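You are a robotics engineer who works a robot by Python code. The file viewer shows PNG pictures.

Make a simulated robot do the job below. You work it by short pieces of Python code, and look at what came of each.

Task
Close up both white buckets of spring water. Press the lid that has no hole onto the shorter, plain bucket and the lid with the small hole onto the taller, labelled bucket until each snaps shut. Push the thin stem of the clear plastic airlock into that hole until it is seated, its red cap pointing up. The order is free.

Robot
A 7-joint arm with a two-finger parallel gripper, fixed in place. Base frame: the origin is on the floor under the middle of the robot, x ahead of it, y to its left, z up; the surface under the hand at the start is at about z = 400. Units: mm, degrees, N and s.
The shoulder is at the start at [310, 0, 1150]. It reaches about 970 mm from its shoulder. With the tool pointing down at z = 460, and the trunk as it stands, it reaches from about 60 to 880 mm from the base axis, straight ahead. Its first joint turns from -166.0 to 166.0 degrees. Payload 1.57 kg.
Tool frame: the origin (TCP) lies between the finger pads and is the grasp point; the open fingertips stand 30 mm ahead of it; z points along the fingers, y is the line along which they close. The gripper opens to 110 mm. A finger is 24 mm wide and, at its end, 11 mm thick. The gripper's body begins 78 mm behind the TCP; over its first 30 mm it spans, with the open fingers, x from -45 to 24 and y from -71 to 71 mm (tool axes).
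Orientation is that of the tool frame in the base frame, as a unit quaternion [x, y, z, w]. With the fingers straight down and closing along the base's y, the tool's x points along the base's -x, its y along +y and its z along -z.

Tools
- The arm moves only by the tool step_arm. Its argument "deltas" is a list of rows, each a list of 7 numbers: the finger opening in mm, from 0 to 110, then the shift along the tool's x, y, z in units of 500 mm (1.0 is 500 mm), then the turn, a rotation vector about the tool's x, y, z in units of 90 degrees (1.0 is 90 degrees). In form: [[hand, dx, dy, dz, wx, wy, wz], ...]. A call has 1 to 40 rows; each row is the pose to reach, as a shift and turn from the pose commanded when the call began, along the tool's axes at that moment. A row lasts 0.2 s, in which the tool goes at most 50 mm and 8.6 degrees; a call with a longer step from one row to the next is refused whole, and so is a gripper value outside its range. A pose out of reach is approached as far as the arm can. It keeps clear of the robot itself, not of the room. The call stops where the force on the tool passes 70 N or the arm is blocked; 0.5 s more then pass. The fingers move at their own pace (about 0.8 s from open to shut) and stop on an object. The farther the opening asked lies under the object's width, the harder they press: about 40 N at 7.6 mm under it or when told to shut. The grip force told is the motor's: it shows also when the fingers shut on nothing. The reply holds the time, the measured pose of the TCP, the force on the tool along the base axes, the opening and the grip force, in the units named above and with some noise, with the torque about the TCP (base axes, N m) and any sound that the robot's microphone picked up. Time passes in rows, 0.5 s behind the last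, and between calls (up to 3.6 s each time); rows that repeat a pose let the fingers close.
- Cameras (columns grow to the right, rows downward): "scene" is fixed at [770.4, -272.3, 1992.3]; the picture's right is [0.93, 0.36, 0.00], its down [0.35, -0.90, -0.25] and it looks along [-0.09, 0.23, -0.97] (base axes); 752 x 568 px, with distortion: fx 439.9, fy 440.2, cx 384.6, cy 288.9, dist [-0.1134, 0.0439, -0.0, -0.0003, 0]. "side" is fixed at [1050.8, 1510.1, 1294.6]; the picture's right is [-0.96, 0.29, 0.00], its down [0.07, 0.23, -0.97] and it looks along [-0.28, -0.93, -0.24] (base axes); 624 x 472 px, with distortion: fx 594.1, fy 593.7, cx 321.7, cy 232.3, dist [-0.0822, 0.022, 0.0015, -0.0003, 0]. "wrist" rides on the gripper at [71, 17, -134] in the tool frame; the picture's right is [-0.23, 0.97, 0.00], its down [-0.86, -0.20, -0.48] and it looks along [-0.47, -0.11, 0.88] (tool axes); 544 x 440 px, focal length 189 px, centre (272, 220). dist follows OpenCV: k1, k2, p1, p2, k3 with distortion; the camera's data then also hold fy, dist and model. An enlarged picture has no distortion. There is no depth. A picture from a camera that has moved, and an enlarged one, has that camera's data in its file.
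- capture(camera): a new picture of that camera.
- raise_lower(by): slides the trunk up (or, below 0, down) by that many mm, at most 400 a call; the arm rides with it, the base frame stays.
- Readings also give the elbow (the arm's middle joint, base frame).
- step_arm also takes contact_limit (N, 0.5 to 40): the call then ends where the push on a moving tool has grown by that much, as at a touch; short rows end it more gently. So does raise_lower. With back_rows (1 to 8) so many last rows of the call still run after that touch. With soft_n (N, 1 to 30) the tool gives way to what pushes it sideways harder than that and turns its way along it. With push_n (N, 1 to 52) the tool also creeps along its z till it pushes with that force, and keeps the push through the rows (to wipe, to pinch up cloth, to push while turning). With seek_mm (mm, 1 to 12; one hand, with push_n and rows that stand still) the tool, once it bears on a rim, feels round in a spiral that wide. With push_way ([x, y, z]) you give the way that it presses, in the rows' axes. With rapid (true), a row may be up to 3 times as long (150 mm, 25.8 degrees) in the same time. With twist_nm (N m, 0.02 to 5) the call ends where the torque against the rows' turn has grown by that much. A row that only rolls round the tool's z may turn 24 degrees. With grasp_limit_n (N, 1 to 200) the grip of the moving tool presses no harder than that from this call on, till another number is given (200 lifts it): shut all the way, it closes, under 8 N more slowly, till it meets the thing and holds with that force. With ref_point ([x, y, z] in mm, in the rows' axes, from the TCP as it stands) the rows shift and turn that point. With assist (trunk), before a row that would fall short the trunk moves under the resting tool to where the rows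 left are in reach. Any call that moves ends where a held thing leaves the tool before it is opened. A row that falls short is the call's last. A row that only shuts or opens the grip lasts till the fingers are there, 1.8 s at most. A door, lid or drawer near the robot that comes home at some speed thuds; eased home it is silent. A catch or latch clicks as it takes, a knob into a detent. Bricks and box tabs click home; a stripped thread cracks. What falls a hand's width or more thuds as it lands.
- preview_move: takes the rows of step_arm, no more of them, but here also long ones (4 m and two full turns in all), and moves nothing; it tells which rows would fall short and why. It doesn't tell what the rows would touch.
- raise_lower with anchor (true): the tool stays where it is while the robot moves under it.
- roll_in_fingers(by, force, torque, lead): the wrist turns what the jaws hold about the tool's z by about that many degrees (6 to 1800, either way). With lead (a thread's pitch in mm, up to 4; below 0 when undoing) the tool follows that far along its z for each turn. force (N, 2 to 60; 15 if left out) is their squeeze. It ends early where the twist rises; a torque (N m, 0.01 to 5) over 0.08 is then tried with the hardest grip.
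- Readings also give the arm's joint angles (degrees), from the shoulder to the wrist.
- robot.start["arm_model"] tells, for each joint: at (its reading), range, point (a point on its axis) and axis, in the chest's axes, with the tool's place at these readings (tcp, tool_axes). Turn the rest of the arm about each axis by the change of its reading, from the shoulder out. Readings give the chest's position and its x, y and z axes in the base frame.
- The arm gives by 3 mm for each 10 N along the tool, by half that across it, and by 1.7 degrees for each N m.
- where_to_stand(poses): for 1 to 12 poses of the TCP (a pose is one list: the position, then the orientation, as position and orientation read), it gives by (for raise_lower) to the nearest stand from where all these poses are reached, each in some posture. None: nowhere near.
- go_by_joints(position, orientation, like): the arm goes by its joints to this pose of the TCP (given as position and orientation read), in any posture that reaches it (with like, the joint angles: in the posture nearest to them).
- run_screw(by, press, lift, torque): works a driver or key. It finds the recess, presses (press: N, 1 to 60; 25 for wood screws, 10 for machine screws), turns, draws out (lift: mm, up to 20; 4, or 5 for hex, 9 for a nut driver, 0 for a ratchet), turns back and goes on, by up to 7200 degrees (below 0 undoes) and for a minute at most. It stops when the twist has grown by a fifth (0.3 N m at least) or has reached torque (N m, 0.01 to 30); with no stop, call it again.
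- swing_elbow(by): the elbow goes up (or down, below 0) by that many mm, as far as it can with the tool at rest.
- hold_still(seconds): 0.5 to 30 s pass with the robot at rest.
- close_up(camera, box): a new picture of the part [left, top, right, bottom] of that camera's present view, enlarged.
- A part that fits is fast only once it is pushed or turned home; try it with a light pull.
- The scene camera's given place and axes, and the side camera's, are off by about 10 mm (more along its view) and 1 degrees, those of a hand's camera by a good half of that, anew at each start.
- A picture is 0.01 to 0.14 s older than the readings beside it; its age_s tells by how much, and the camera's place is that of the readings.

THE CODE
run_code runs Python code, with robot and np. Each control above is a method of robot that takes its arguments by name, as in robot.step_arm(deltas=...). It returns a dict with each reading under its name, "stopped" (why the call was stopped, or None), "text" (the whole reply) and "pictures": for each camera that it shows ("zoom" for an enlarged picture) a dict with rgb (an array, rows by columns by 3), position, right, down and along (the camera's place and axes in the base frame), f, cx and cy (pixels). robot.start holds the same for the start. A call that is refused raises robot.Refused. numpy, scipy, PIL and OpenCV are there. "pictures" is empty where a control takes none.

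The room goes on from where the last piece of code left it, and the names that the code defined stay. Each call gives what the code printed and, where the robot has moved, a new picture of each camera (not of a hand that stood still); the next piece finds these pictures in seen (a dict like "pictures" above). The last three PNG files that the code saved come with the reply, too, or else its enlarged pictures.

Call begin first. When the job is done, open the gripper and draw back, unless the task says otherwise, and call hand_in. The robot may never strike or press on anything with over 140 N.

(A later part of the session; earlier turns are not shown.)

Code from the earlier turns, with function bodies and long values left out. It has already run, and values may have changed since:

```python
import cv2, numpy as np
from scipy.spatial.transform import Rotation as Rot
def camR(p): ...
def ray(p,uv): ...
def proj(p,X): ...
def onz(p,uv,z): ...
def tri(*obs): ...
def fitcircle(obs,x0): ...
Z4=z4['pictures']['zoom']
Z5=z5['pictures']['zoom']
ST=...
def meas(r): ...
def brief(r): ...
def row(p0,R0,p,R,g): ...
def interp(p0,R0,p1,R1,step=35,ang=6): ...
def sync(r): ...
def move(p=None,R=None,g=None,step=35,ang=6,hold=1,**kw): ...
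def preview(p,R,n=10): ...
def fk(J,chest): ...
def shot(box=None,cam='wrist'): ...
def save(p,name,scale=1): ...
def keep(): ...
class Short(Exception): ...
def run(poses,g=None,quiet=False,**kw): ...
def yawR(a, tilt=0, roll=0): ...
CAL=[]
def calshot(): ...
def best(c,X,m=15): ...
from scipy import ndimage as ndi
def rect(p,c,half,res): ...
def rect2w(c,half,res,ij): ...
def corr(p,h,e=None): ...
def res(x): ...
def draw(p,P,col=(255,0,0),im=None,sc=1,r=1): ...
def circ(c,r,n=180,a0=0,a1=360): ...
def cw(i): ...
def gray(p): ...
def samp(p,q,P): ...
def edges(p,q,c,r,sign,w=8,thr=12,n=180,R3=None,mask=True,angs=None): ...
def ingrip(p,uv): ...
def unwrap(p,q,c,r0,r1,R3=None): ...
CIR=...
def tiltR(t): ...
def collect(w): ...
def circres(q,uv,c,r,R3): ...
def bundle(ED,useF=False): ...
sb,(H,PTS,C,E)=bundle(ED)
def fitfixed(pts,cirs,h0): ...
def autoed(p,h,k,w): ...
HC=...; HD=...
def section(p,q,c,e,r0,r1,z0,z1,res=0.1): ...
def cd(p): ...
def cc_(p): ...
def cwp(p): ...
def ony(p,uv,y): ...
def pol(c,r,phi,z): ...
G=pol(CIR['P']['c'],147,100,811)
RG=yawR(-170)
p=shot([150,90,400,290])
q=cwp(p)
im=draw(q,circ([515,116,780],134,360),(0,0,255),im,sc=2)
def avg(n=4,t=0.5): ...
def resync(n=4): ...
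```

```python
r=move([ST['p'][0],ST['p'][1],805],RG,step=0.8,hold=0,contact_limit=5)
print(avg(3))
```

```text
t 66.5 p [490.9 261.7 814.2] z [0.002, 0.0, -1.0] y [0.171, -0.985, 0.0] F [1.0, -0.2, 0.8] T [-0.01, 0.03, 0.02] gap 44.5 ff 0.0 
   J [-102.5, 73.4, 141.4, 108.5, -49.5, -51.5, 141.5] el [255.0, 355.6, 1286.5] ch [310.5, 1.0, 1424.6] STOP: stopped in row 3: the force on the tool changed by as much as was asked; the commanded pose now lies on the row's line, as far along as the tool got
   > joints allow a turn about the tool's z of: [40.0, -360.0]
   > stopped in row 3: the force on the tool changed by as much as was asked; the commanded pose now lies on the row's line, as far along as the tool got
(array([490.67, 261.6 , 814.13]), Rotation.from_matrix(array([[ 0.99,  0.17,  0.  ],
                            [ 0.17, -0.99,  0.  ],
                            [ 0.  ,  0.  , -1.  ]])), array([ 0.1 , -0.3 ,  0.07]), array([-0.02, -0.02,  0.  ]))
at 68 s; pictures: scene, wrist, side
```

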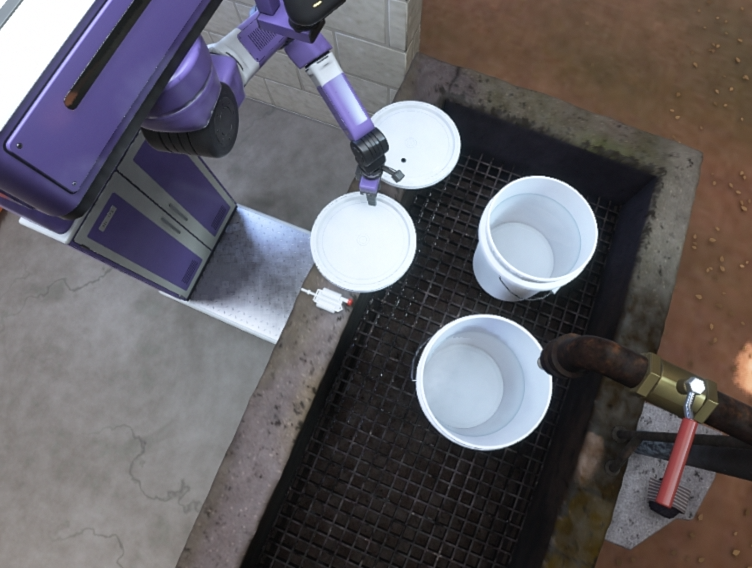

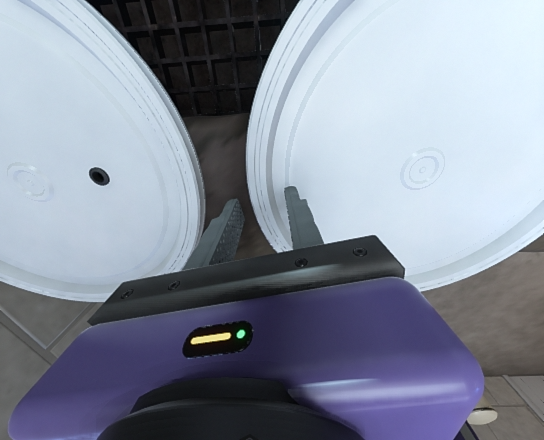

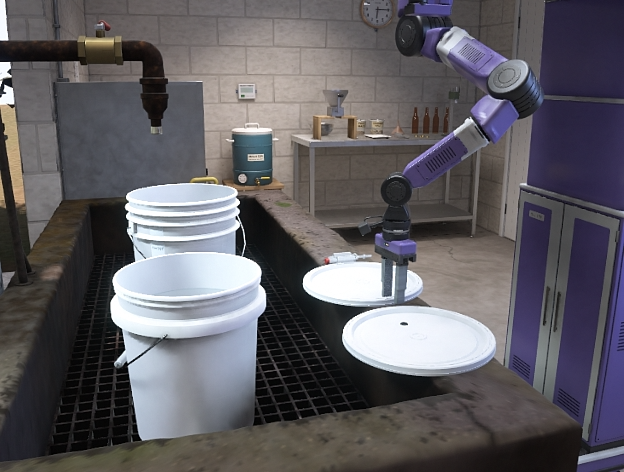

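```python
a=shot([345,250,445,325],'side'); save(a,'a.png',1.5)
resync(2)
Gp=pol(CIR['P']['c'],147,100,814.5)
move(Gp,RG,step=5,hold=1)
r=move(g=28,hold=3)
r=move(g=0,hold=4,grasp_limit_n=200)
print(avg(3))
p=shot([150,90,400,290]); save(p,'b.png',1.5)
```

```text
resync dp [-0.25 -0.05 -0.05] dR [ 0. -0. -0.] F [ 0.75  0.35 -0.2 ] T [0.005, 0.025, 0.0]
t 69.6 p [489.6 259.2 815.7] z [0.002, 0.0, -1.0] y [0.171, -0.985, 0.0] F [-0.4, -0.4, 0.2] T [0.0, 0.0, -0.03] gap 44.5 ff 0.1 
   J [-102.7, 73.4, 141.5, 108.7, -49.3, -51.6, 141.3] el [254.8, 355.1, 1287.4] ch [310.5, 1.0, 1424.6] STOP: None
   > joints allow a turn about the tool's z of: [40.0, -360.0]
t 70.7 p [489.4 258.6 814.1] z [0.002, -0.004, -1.0] y [0.173, -0.985, 0.004] F [-0.6, -2.3, 1.4] T [-0.06, 0.02, 0.02] gap 28.7 ff 1.1 
   J [-102.6, 73.4, 141.5, 108.6, -49.6, -51.5, 141.5] el [254.6, 353.8, 1284.2] ch [310.5, 0.9, 1424.6] STOP: None
   > mean force: [0.24, -0.82, 1.08]
   > joints allow a turn about the tool's z of: [40.0, -360.0]
t 72.1 p [488.9 258.9 814.3] z [-0.002, -0.0, -1.0] y [0.171, -0.985, -0.0] F [0.1, 0.2, 1.2] T [-0.02, -0.03, -0.01] gap 26.8 ff 39.6 
   J [-102.5, 73.4, 141.5, 108.8, -49.2, -51.9, 141.1] el [256.8, 352.6, 1289.9] ch [310.5, 1.1, 1424.6] STOP: None
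   > mean force: [0.41, -0.31, 1.02]
   > joints allow a turn about the tool's z of: [40.0, -360.0]
(array([488.9, 258.9, 814.3]), Rotation.from_matrix(array([[ 0.99,  0.17, -0.  ],
                            [ 0.17, -0.99, -0.  ],
                            [-0.  , -0.  , -1.  ]])), array([0.7 , 0.3 , 1.97]), array([-0.07, -0.03,  0.  ]))
at 74 s; pictures: scene, wrist, side, a.png, b.png
```

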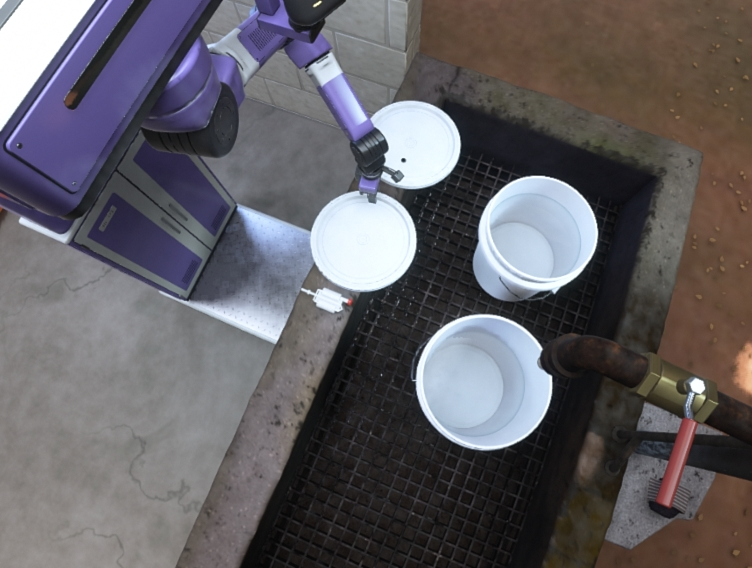

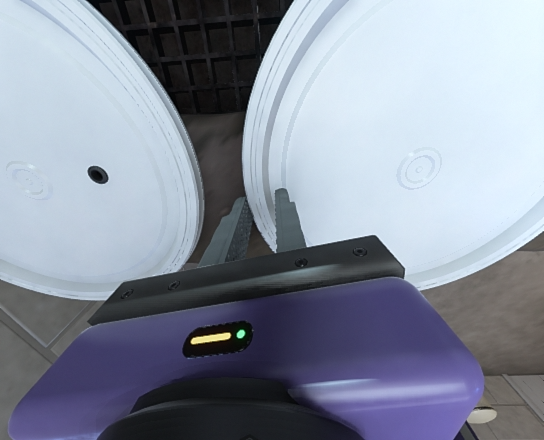

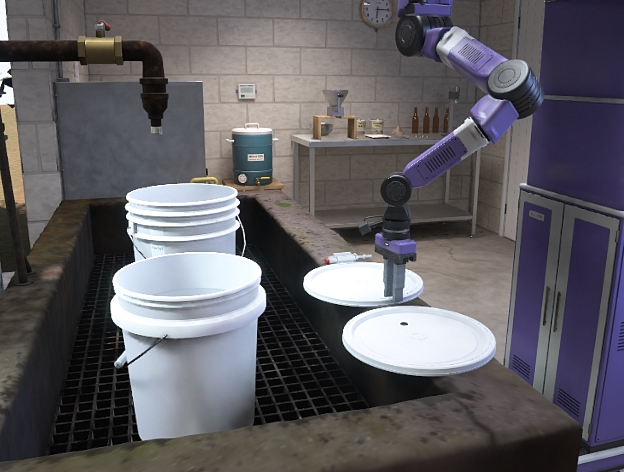

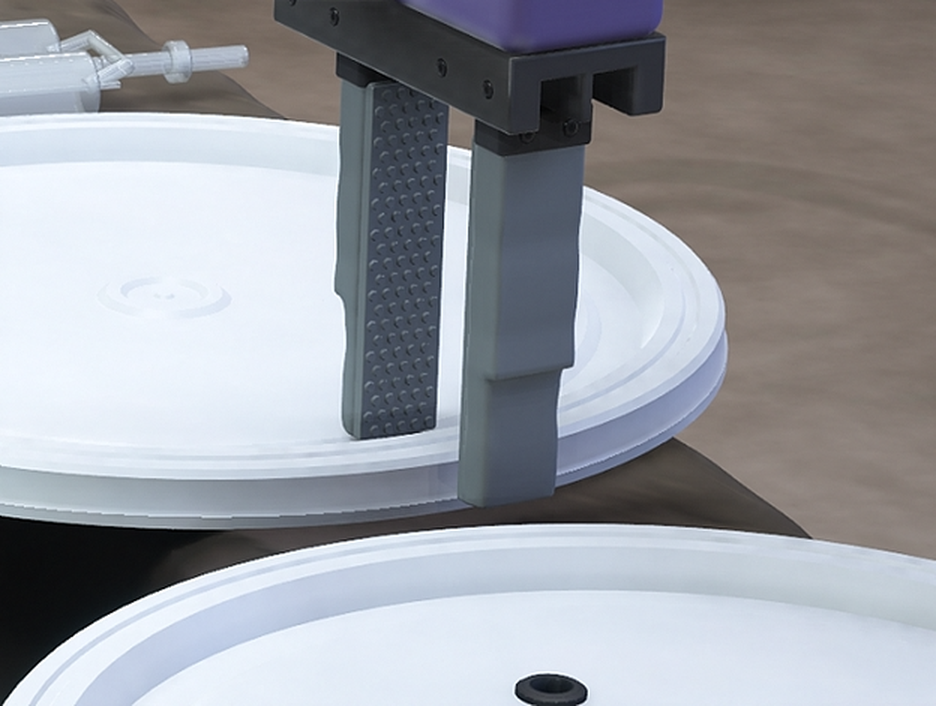

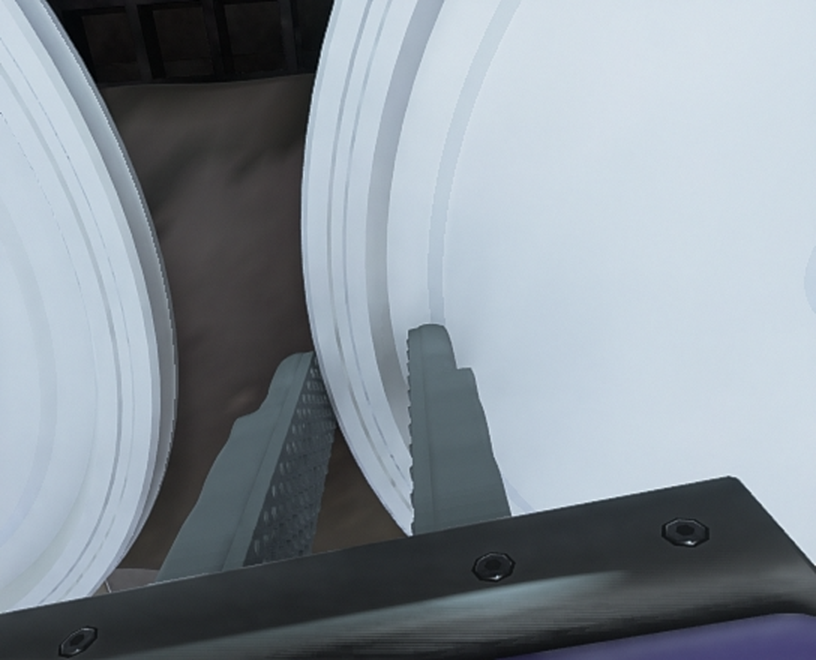

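```python
before=shot(); 
r=move(ST['p']+[0,0,20],step=2,hold=3)
print(avg(3))
a=shot([290,225,440,338],'side'); save(a,'a.png',1.5)
after=shot()
save(np.hstack([before['rgb'],after['rgb']]),'b.png',1.5)
```

```text
t 76.3 p [488.5 261.  834.6] z [-0.0, 0.002, -1.0] y [0.173, -0.985, -0.002] F [-0.4, 0.3, -1.7] T [0.08, 0.02, 0.08] gap 26.0 ff 40.0 
   J [-102.9, 75.7, 140.7, 111.8, -50.1, -53.0, 140.1] el [252.4, 359.0, 1302.0] ch [310.6, 1.1, 1424.6] STOP: None
   > mean force: [0.15, -0.2, -1.25]
   > joints allow a turn about the tool's z of: [40.0, -360.0]
(array([488.5, 260.9, 834.5]), Rotation.from_matrix(array([[ 0.98,  0.17, -0.  ],
                            [ 0.17, -0.98,  0.  ],
                            [ 0.  , -0.  , -1.  ]])), array([ 0.07,  0.27, -1.1 ]), array([ 0.05, -0.01,  0.03]))
at 78 s; pictures: scene, wrist, side, a.png, b.png
```

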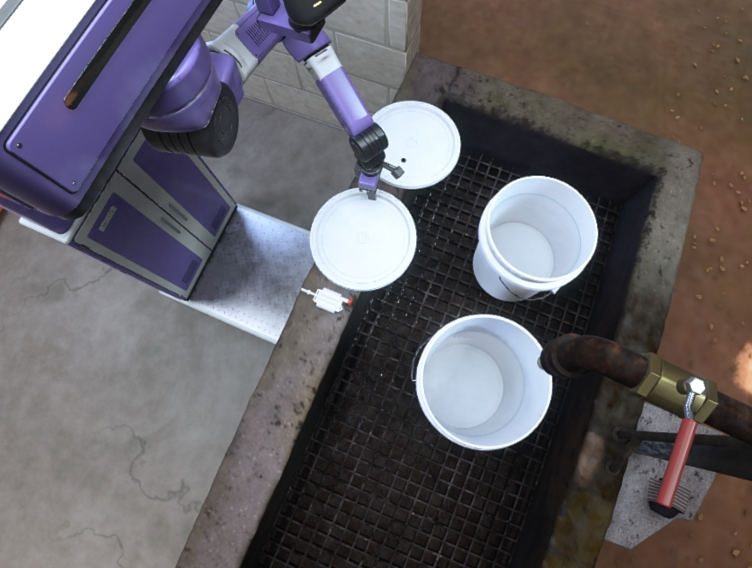

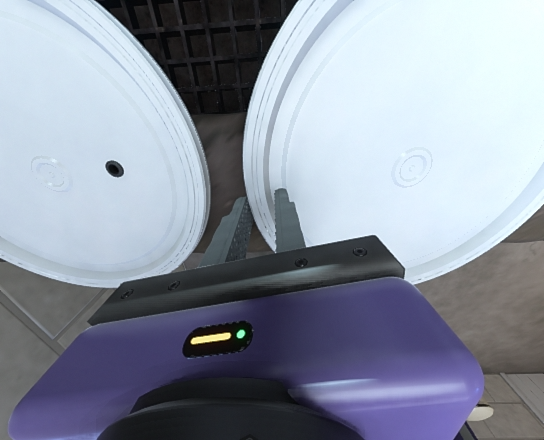

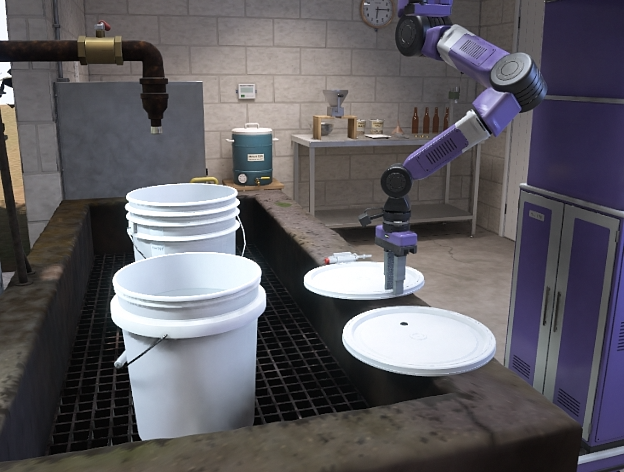

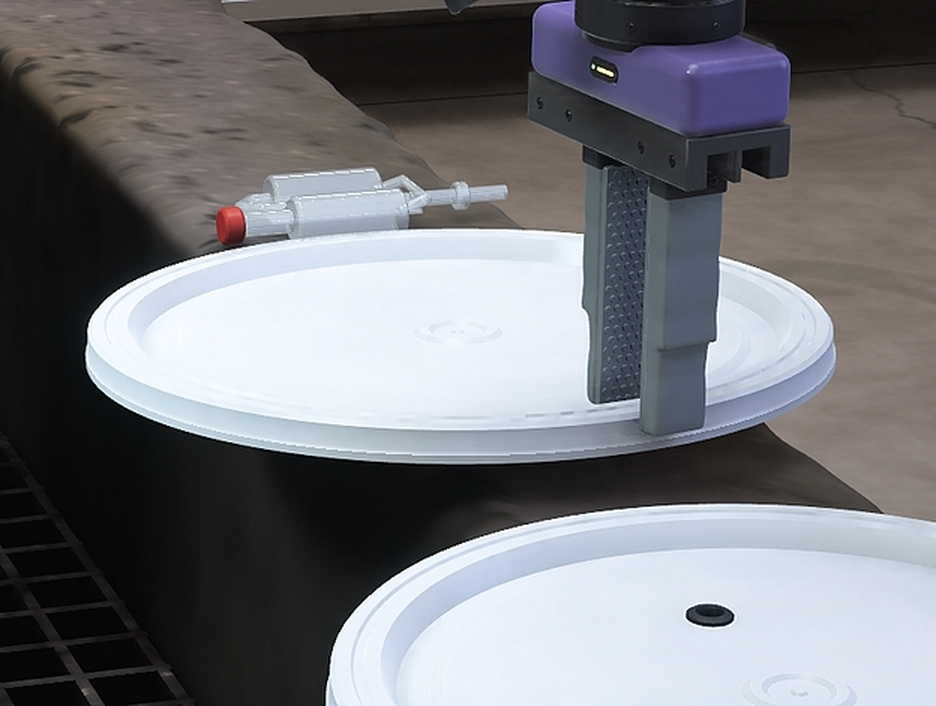

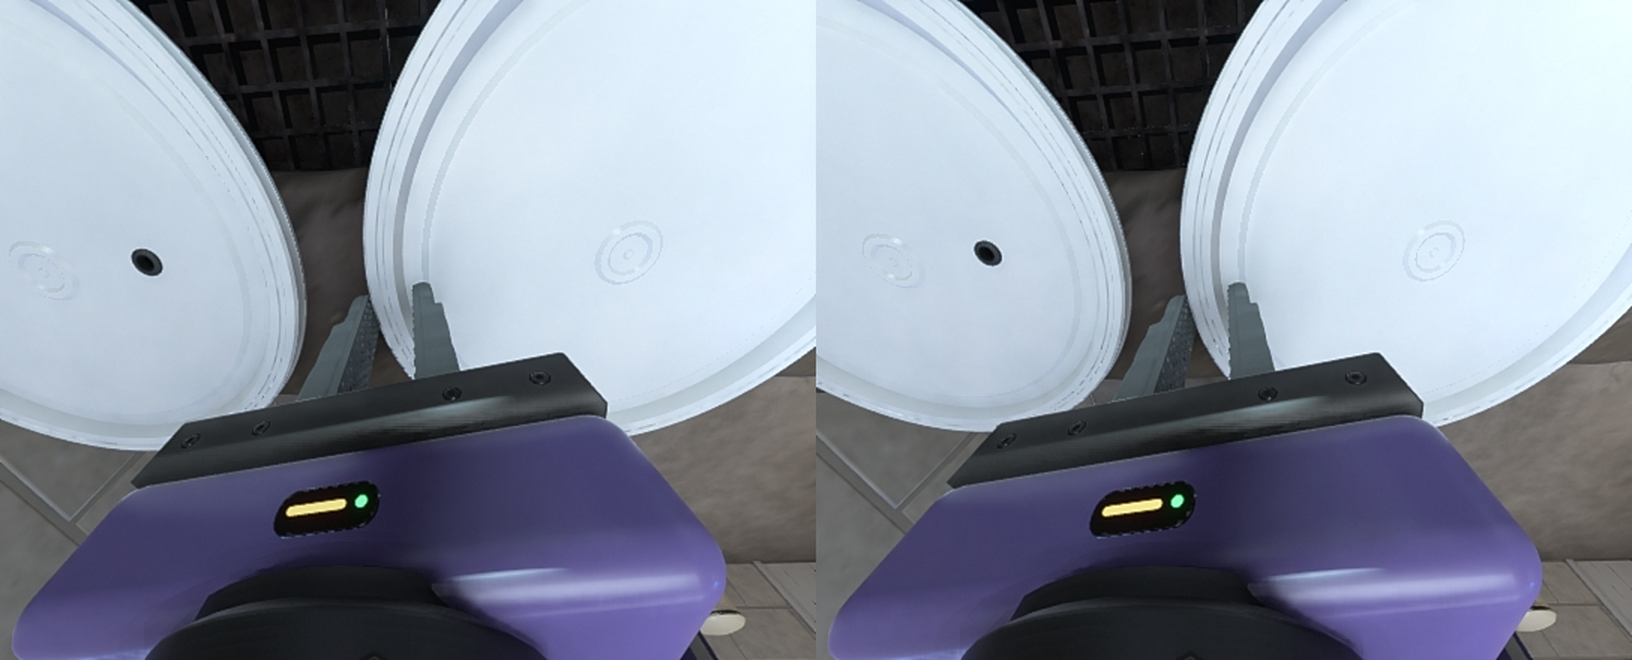

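```python
r=move(ST['p']+[0,0,-19],step=2,hold=2)
r=move(g=44,hold=5)
r=move(ST['p']+[0,0,60],step=15,hold=1)
p=shot([272,40,544,260]); q=cwp(p)
im=draw(q,circ([515,116,788],157,360),sc=2); im=draw(q,[[514.8,116,781.6]],(0,0,255),im,sc=2,r=2); save(im,'a.png')
```

```text
t 80.3 p [489.3 258.4 816.5] z [0.001, -0.012, -1.0] y [0.171, -0.985, 0.012] F [-0.5, 0.6, 2.4] T [-0.54, 0.01, -0.12] gap 26.0 ff 40.4 
   J [-102.1, 74.1, 141.7, 108.6, -50.8, -50.8, 141.7] el [258.0, 354.4, 1293.4] ch [310.5, 1.0, 1424.7] STOP: None
   > mean force: [-0.23, 0.23, 1.69]
   > joints allow a turn about the tool's z of: [40.0, -360.0]
t 81.9 p [489.3 258.2 816.3] z [0.002, 0.004, -1.0] y [0.171, -0.985, -0.004] F [0.2, 0.1, 0.2] T [0.0, 0.0, 0.04] gap 43.8 ff 0.0 
   J [-102.3, 73.8, 141.7, 109.1, -48.9, -51.8, 140.3] el [255.7, 356.8, 1289.6] ch [310.5, 1.1, 1424.6] STOP: None
   > mean force: [0.03, -0.21, 0.13]
   > joints allow a turn about the tool's z of: [40.0, -360.0]
t 83.1 p [490.7 260.1 876.4] z [0.002, 0.004, -1.0] y [0.171, -0.985, -0.004] F [0.8, -0.2, 0.9] T [0.05, 0.01, -0.03] gap 43.8 ff 0.0 
   J [-103.5, 80.0, 138.7, 117.5, -52.3, -55.0, 139.1] el [248.8, 366.1, 1331.5] ch [310.0, 1.1, 1425.6] STOP: None
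   > joints allow a turn about the tool's z of: [40.0, -360.0]
at 83 s; pictures: scene, wrist, side, a.png
```

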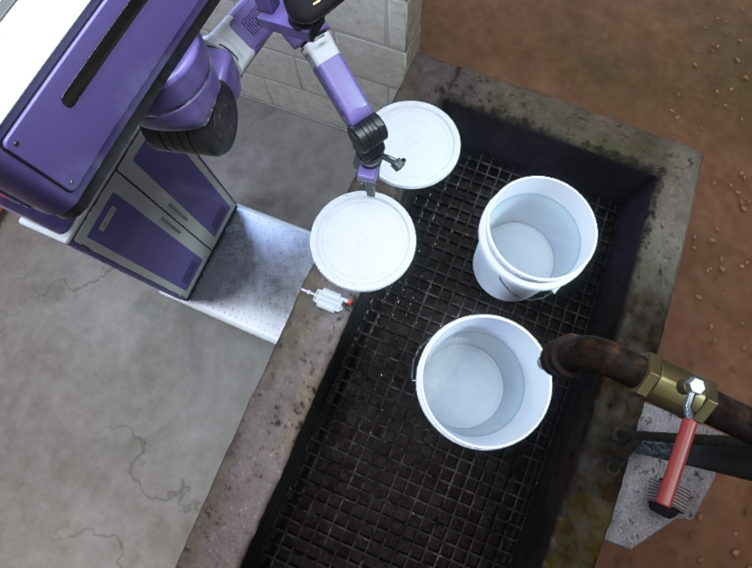

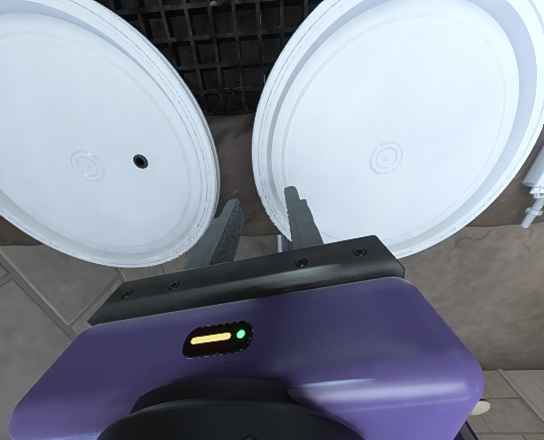

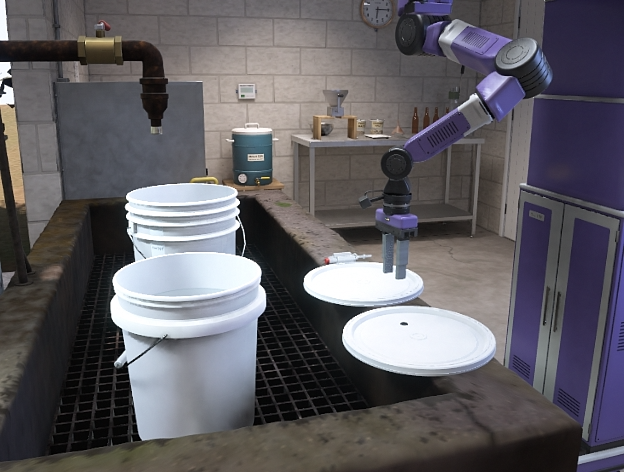

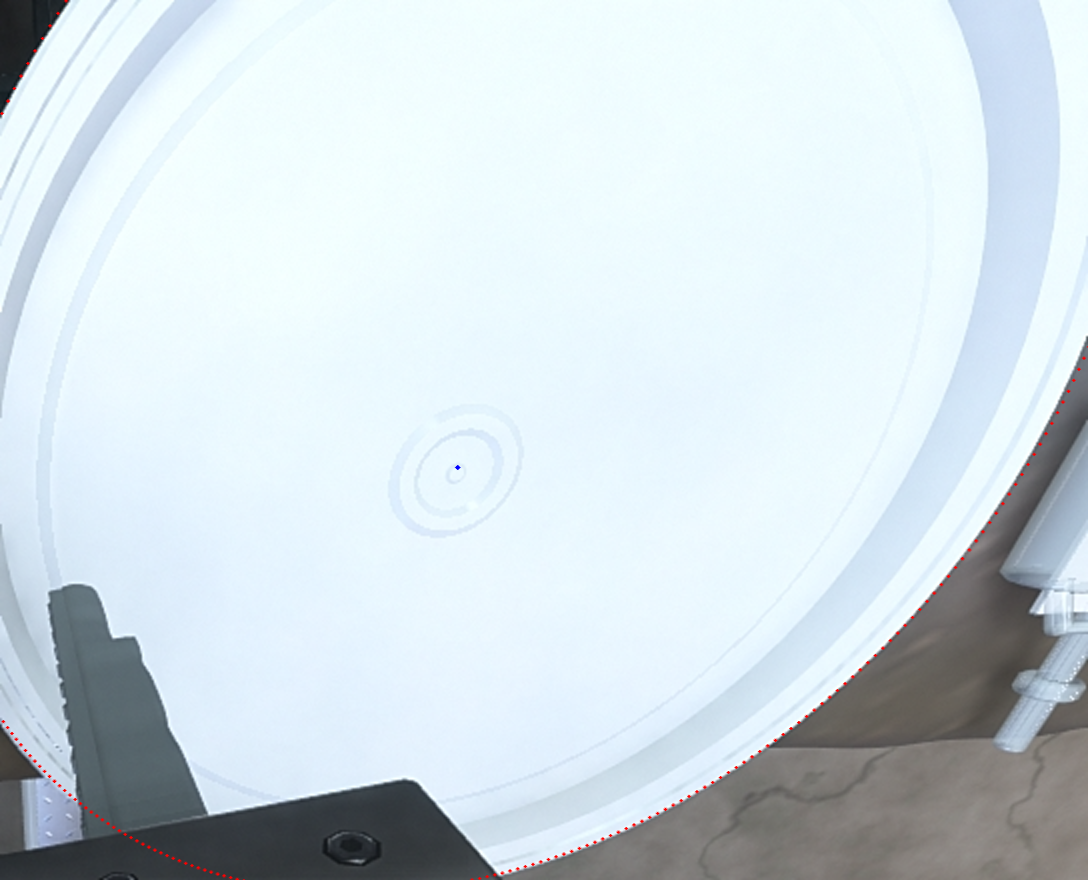

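```python
def rimR(phi,th):
    e=np.array([np.cos(np.radians(phi)),np.sin(np.radians(phi)),0]); k=np.array([0,0,1.]); s,c=np.sin(np.radians(th)),np.cos(np.radians(th))
    z=-e*s-k*c; y=-e*c+k*s; return Rot.from_matrix(np.c_[np.cross(y,z),y,z])
def findcentre(p,q,c0,half=30):
    im=rect(q,c0,35,0.5); g=im.astype(float).mean(2)
    d=np.clip(ndi.median_filter(g,11)-ndi.gaussian_filter(g,0.7),0,8)
    yy,xx=np.mgrid[-44:45,-44:45]; rr=np.hypot(xx,yy)*0.5
    T=np.exp(-(rr-2.7)**2/1.0)*3+np.exp(-(rr-11.5)**2/1.5)+np.exp(-(rr-18.2)**2/1.5)
    cc=cv2.filter2D(d,-1,T-T.mean()); cc[:35]=0;cc[-35:]=0;cc[:,:35]=0;cc[:,-35:]=0
    cy,cx=np.unravel_index(np.argmax(cc),cc.shape)
    w=np.clip(cc[cy-3:cy+4,cx-3:cx+4]-0.7*cc[cy,cx],0,None); a,b=ndi.center_of_mass(w); cy+=a-3;cx+=b-3
    return rect2w(c0,35,0.5,(cx,cy))
print(findcentre(p,q,[514.8,116,782]),findcentre(p,q,[514.8,116,784]))
PC=np.array([513.5,116.3,0])
for phi in (150,60,210):
    Rg=rimR(phi,25); Gp=pol(PC,157.6,phi,805.3)
    ps=interp(ST['p'],ST['R'],Gp-Rg.apply([0,0,70]),Rg,40,8); ps+=interp(ps[-1][0],Rg,Gp,Rg,20,8)
    print(phi,robot.preview_move(deltas=[row(ST['p'],ST['R'],a,b,44) for a,b in ps])['text'])
```

```text
[513.2  116.28 782.  ] [513.65 117.44 784.  ]
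150 every row is in reach
60 would fall short: row 3, 4, 5, 6, 7, 8, 9, 10 (row 3: joint 7 at its end (1 is at the shoulder); short by 8.0 mm and 3.0 degrees; another posture of the arm reaches the last pose; with assist the robot looks for a place from which the rows are in reach)
210 would fall short: row 7, 8, 9, 10, 11, 12, 13, 14, 15, 16, 17, 18 (row 7: joint 3 at its end (1 is at the shoulder); short by 19.0 mm and 7.0 degrees; another posture of the arm reaches the last pose; with assist the robot looks for a place from which the rows are in reach)
at 83 s; pictures: scene, wrist, side
```

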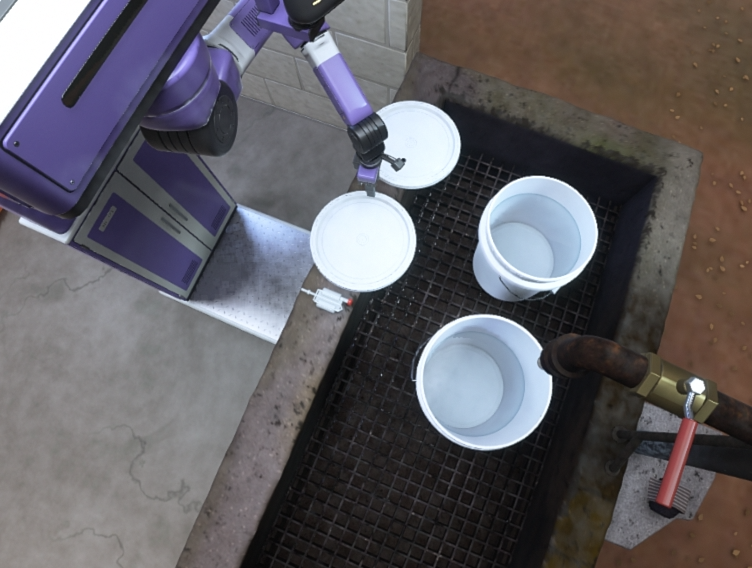

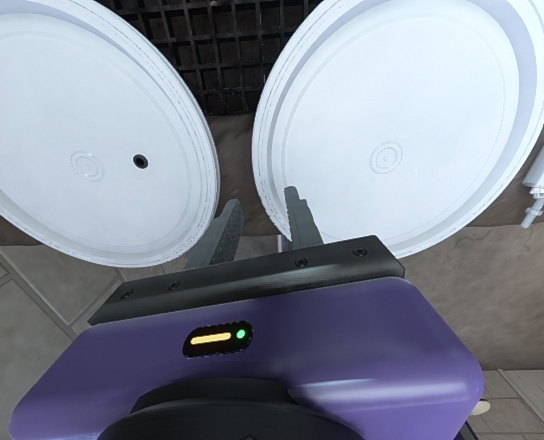

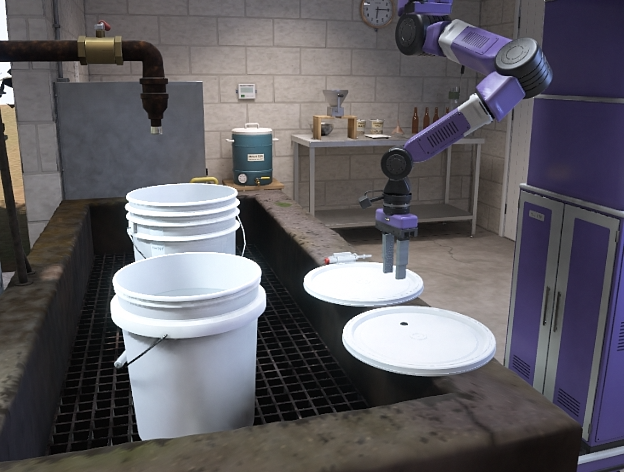

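```python
PC=np.array([513.4,116.8,0]); phi=150
Rg=rimR(phi,25); Gp=pol(PC,157.6,phi,805.3)
move(Gp-Rg.apply([0,0,70]),Rg,g=46,step=25,ang=5)
resync(3)
move(Gp-Rg.apply([0,0,25]),Rg,step=12)
r=move(Gp-Rg.apply([0,0,3]),Rg,step=3,hold=0,contact_limit=3)
a=shot([370,240,460,310],'side'); save(a,'a.png',1.5)
p=shot([180,120,360,265]); save(p,'b.png',1.5)
```

```text
t 86.1 p [351.4 209.9 869.4] z [0.37, -0.212, -0.904] y [0.782, -0.454, 0.427] F [-0.6, -0.5, -0.7] T [0.0, 0.01, -0.02] gap 46.2 ff 0.0 
   J [-147.1, 78.5, 146.9, 119.9, -68.0, -33.4, 143.0] el [13.1, 215.8, 1319.5] ch [309.6, 1.7, 1426.6] STOP: None
   > joints allow a turn about the tool's z of: [30.0, -320.0]
resync dp [ 0.47 -0.76  0.76] dR [-0.07 -0.31 -0.12] F [-0.23 -0.37 -0.03] T [0.01, 0.0, -0.003]
t 88.7 p [368.  200.8 827.6] z [0.361, -0.211, -0.908] y [0.787, -0.454, 0.418] F [0.0, -0.1, -0.4] T [0.01, 0.0, 0.0] gap 46.2 ff 0.0 
   J [-148.9, 70.0, 146.6, 114.8, -63.1, -37.6, 143.3] el [25.0, 202.1, 1265.4] ch [309.6, 1.5, 1426.6] STOP: None
   > joints allow a turn about the tool's z of: [30.0, -320.0]
t 90.7 p [374.8 197.1 806.2] z [0.358, -0.211, -0.91] y [0.787, -0.456, 0.416] F [-0.4, 0.1, 0.2] T [0.01, -0.04, 0.03] gap 46.2 ff 0.0 
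   J [-149.6, 66.4, 146.6, 111.7, -61.9, -38.5, 144.7] el [31.0, 186.5, 1239.7] ch [309.6, 1.6, 1426.1] STOP: None
   > joints allow a turn about the tool's z of: [20.0, -320.0]
at 91 s; pictures: scene, wrist, side, a.png, b.png
```

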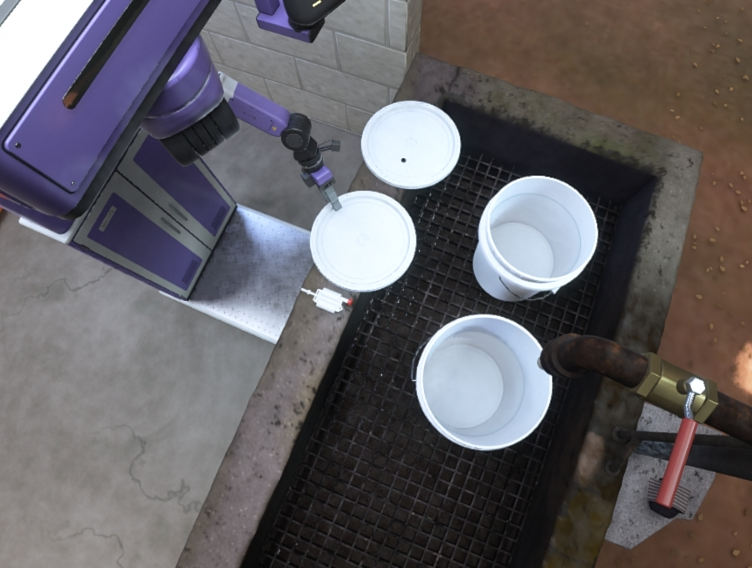

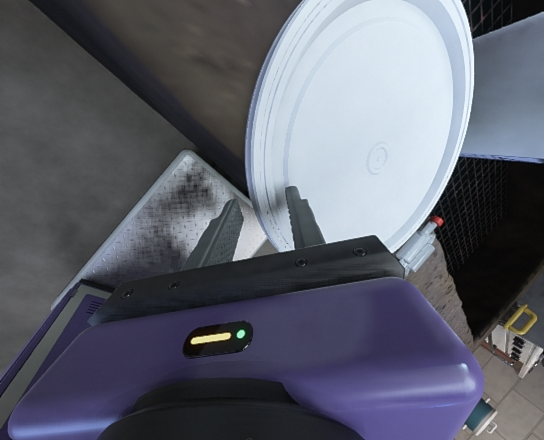

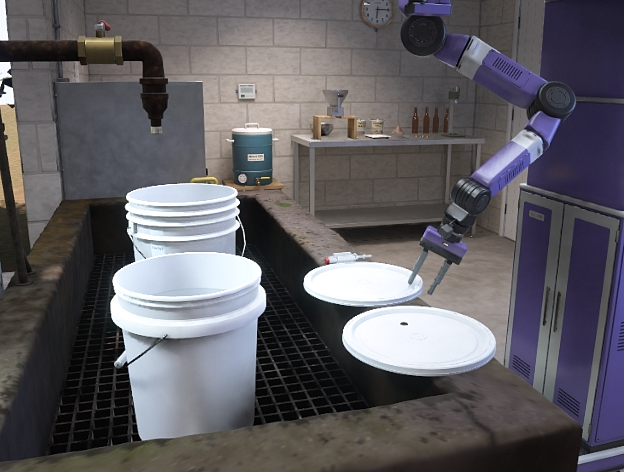

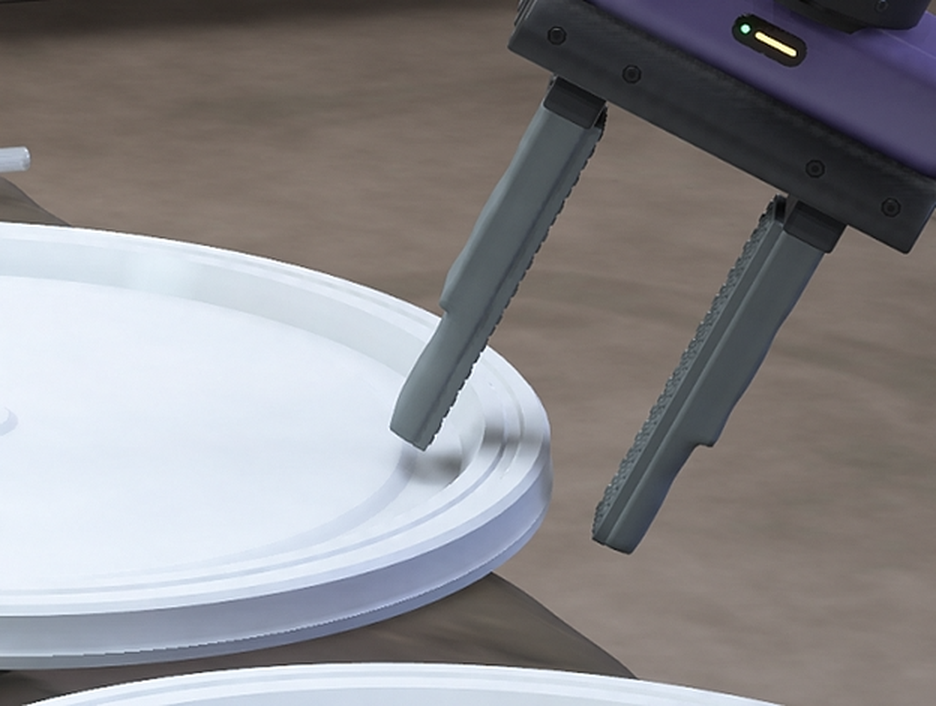

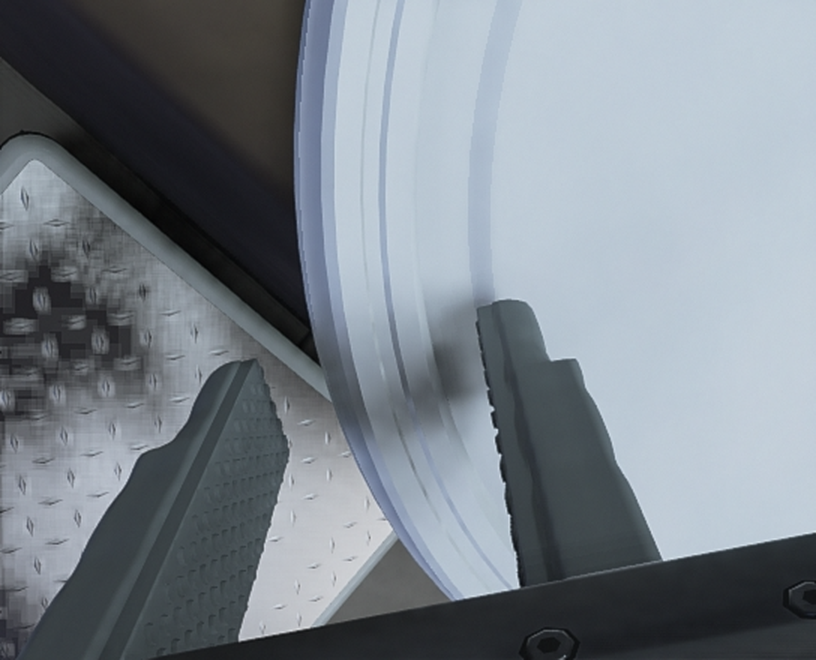

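```python
resync(3)
move(Gp+[0,0,2],Rg,g=34,step=3,hold=3)
r=move(Gp+[0,0,-7],Rg,step=0.8,hold=0,contact_limit=2.5)
print(avg(3)); 
a=shot([385,250,455,303],'side'); save(a,'a.png',1.5)
```

```text
resync dp [-1.02  0.7  -1.92] dR [ 0.09  0.46 -0.14] F [-0.07  0.2   0.43] T [-0.013, 0.003, -0.003]
t 93.1 p [377.6 195.7 808.4] z [0.37, -0.205, -0.906] y [0.786, -0.45, 0.423] F [-0.6, -0.7, 0.0] T [0.01, 0.01, -0.01] gap 34.0 ff 0.1 
   J [-150.2, 66.2, 146.7, 112.3, -61.1, -38.3, 144.0] el [27.0, 187.0, 1241.6] ch [309.6, 1.5, 1426.1] STOP: None
   > mean force: [0.19, 0.08, 0.21]
   > joints allow a turn about the tool's z of: [20.0, -320.0]
t 95.3 p [377.1 195.  804.5] z [0.37, -0.205, -0.906] y [0.786, -0.45, 0.423] F [-1.1, -0.1, -0.3] T [0.0, 0.02, -0.01] gap 34.0 ff 0.1 
   J [-150.4, 65.6, 146.7, 111.6, -61.2, -38.4, 144.6] el [29.1, 182.8, 1240.5] ch [309.6, 1.9, 1424.1] STOP: stopped in row 8: the force on the tool changed by as much as was asked; the commanded pose now lies on the row's line, as far along as the tool got
   > joints allow a turn about the tool's z of: [20.0, -330.0]
   > stopped in row 8: the force on the tool changed by as much as was asked; the commanded pose now lies on the row's line, as far along as the tool got
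(array([377.3, 194.9, 804.5]), Rotation.from_matrix(array([[ 0.49,  0.79,  0.37],
                            [ 0.87, -0.45, -0.21],
                            [ 0.01,  0.42, -0.91]])), array([-0.37, -0.63, -0.07]), array([ 0.01,  0.01, -0.01]))
at 97 s; pictures: scene, wrist, side, a.png
```

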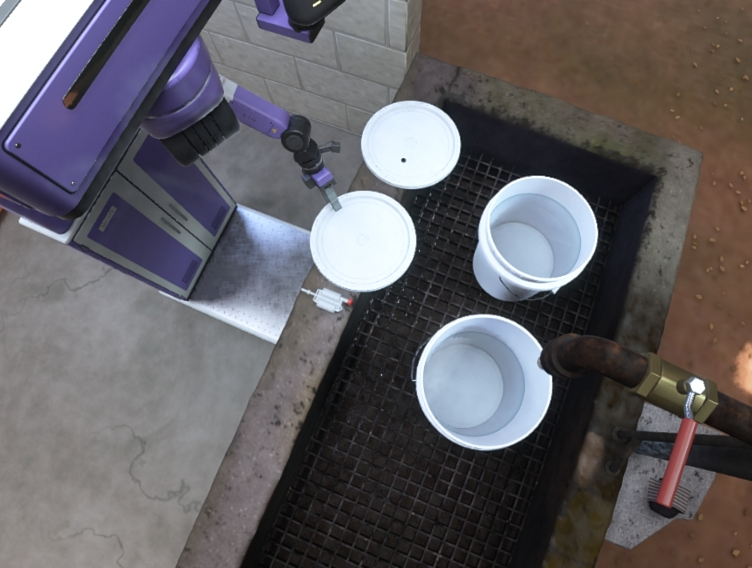

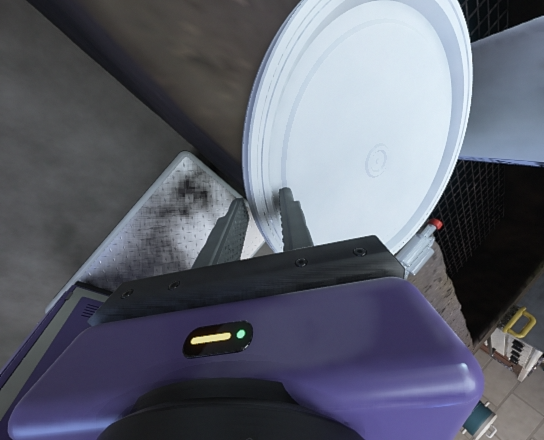

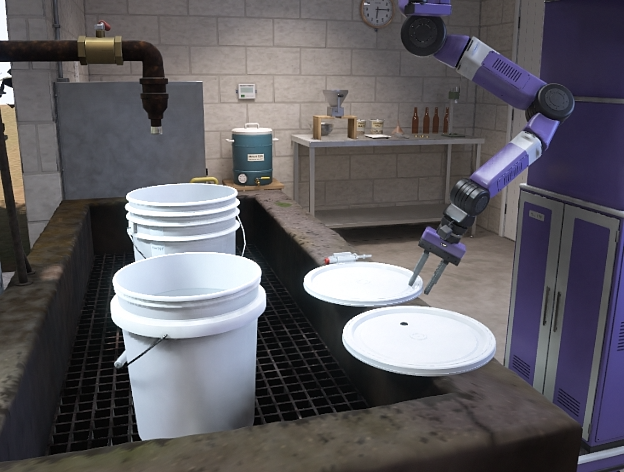

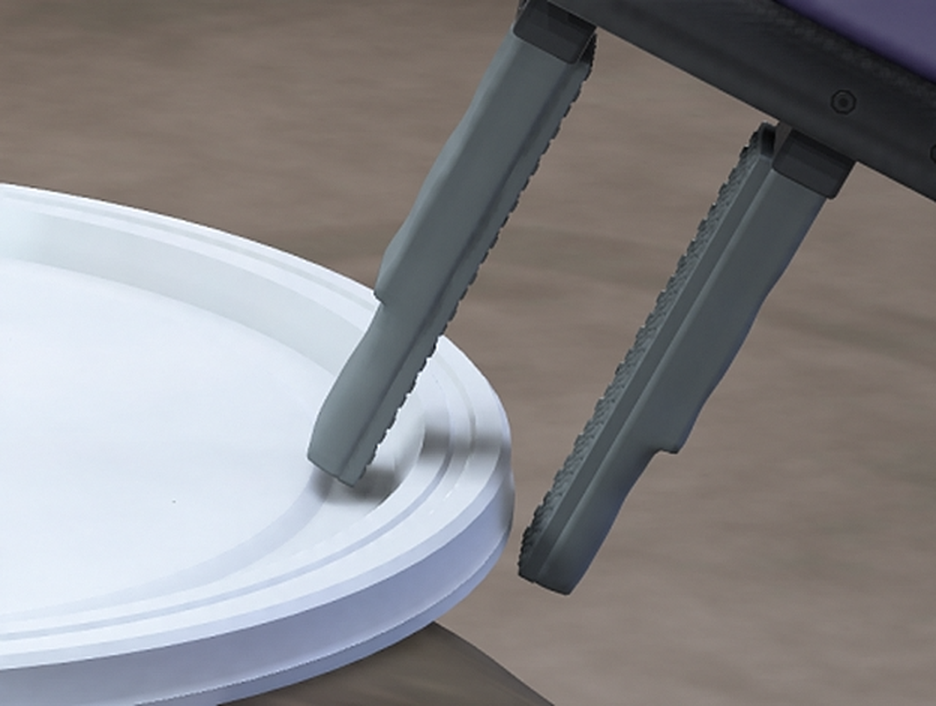

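```python
move(ST['p']+[0,0,1.3],step=2,hold=1)
r=move(g=0,hold=5)
print(avg(3))
before=shot()
a=shot([385,250,455,303],'side'); save(a,'a.png',1.5)
r=move(ST['p']+[0,0,12],step=2,hold=3)
print(avg(3))
after=shot()
a=shot([290,225,460,338],'side'); save(a,'b.png',1.5)
save(np.hstack([before['rgb'],after['rgb']]),'c.png',1.5)
```

```text
t 97.5 p [376.7 195.3 806. ] z [0.37, -0.205, -0.906] y [0.786, -0.45, 0.423] F [-0.5, -0.5, 0.1] T [-0.03, 0.0, -0.03] gap 34.0 ff 0.0 
   J [-150.4, 65.8, 146.8, 111.8, -61.2, -38.4, 144.6] el [26.0, 185.0, 1242.5] ch [309.6, 1.9, 1424.1] STOP: None
   > joints allow a turn about the tool's z of: [20.0, -320.0]
t 99.0 p [377.7 194.8 806.2] z [0.37, -0.207, -0.906] y [0.789, -0.444, 0.423] F [1.2, 0.0, 1.7] T [0.0, 0.14, 0.11] gap 27.5 ff 40.0 
   J [-150.4, 65.8, 146.7, 111.8, -61.3, -38.4, 144.5] el [26.0, 185.0, 1242.5] ch [309.6, 1.9, 1424.1] STOP: None
   > mean force: [0.18, -0.33, 0.53]
   > joints allow a turn about the tool's z of: [20.0, -320.0]
(array([377.43, 194.93, 806.2 ]), Rotation.from_matrix(array([[ 0.49,  0.79,  0.37],
                            [ 0.87, -0.45, -0.2 ],
                            [ 0.  ,  0.42, -0.91]])), array([ 0.27, -0.23,  1.03]), array([0.03, 0.08, 0.  ]))
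t 102.6 p [377.  194.7 817.7] z [0.369, -0.208, -0.906] y [0.787, -0.448, 0.423] F [-0.1, 0.1, 0.9] T [0.0, -0.01, -0.01] gap 31.5 ff 0.0 
   J [-150.8, 67.0, 146.2, 113.9, -61.3, -39.2, 143.9] el [21.7, 183.2, 1245.2] ch [309.6, 2.0, 1423.6] STOP: None
   > mean force: [-0.77, 0.05, -0.69]
   > joints allow a turn about the tool's z of: [30.0, -320.0]
(array([376.9, 194.7, 817.9]), Rotation.from_matrix(array([[ 0.49,  0.79,  0.37],
                            [ 0.87, -0.45, -0.21],
                            [ 0.  ,  0.42, -0.91]])), array([-0.1 ,  0.23,  0.83]), array([ 0.  , -0.03,  0.  ]))
at 104 s; pictures: scene, wrist, side, a.png, b.png, c.png
```

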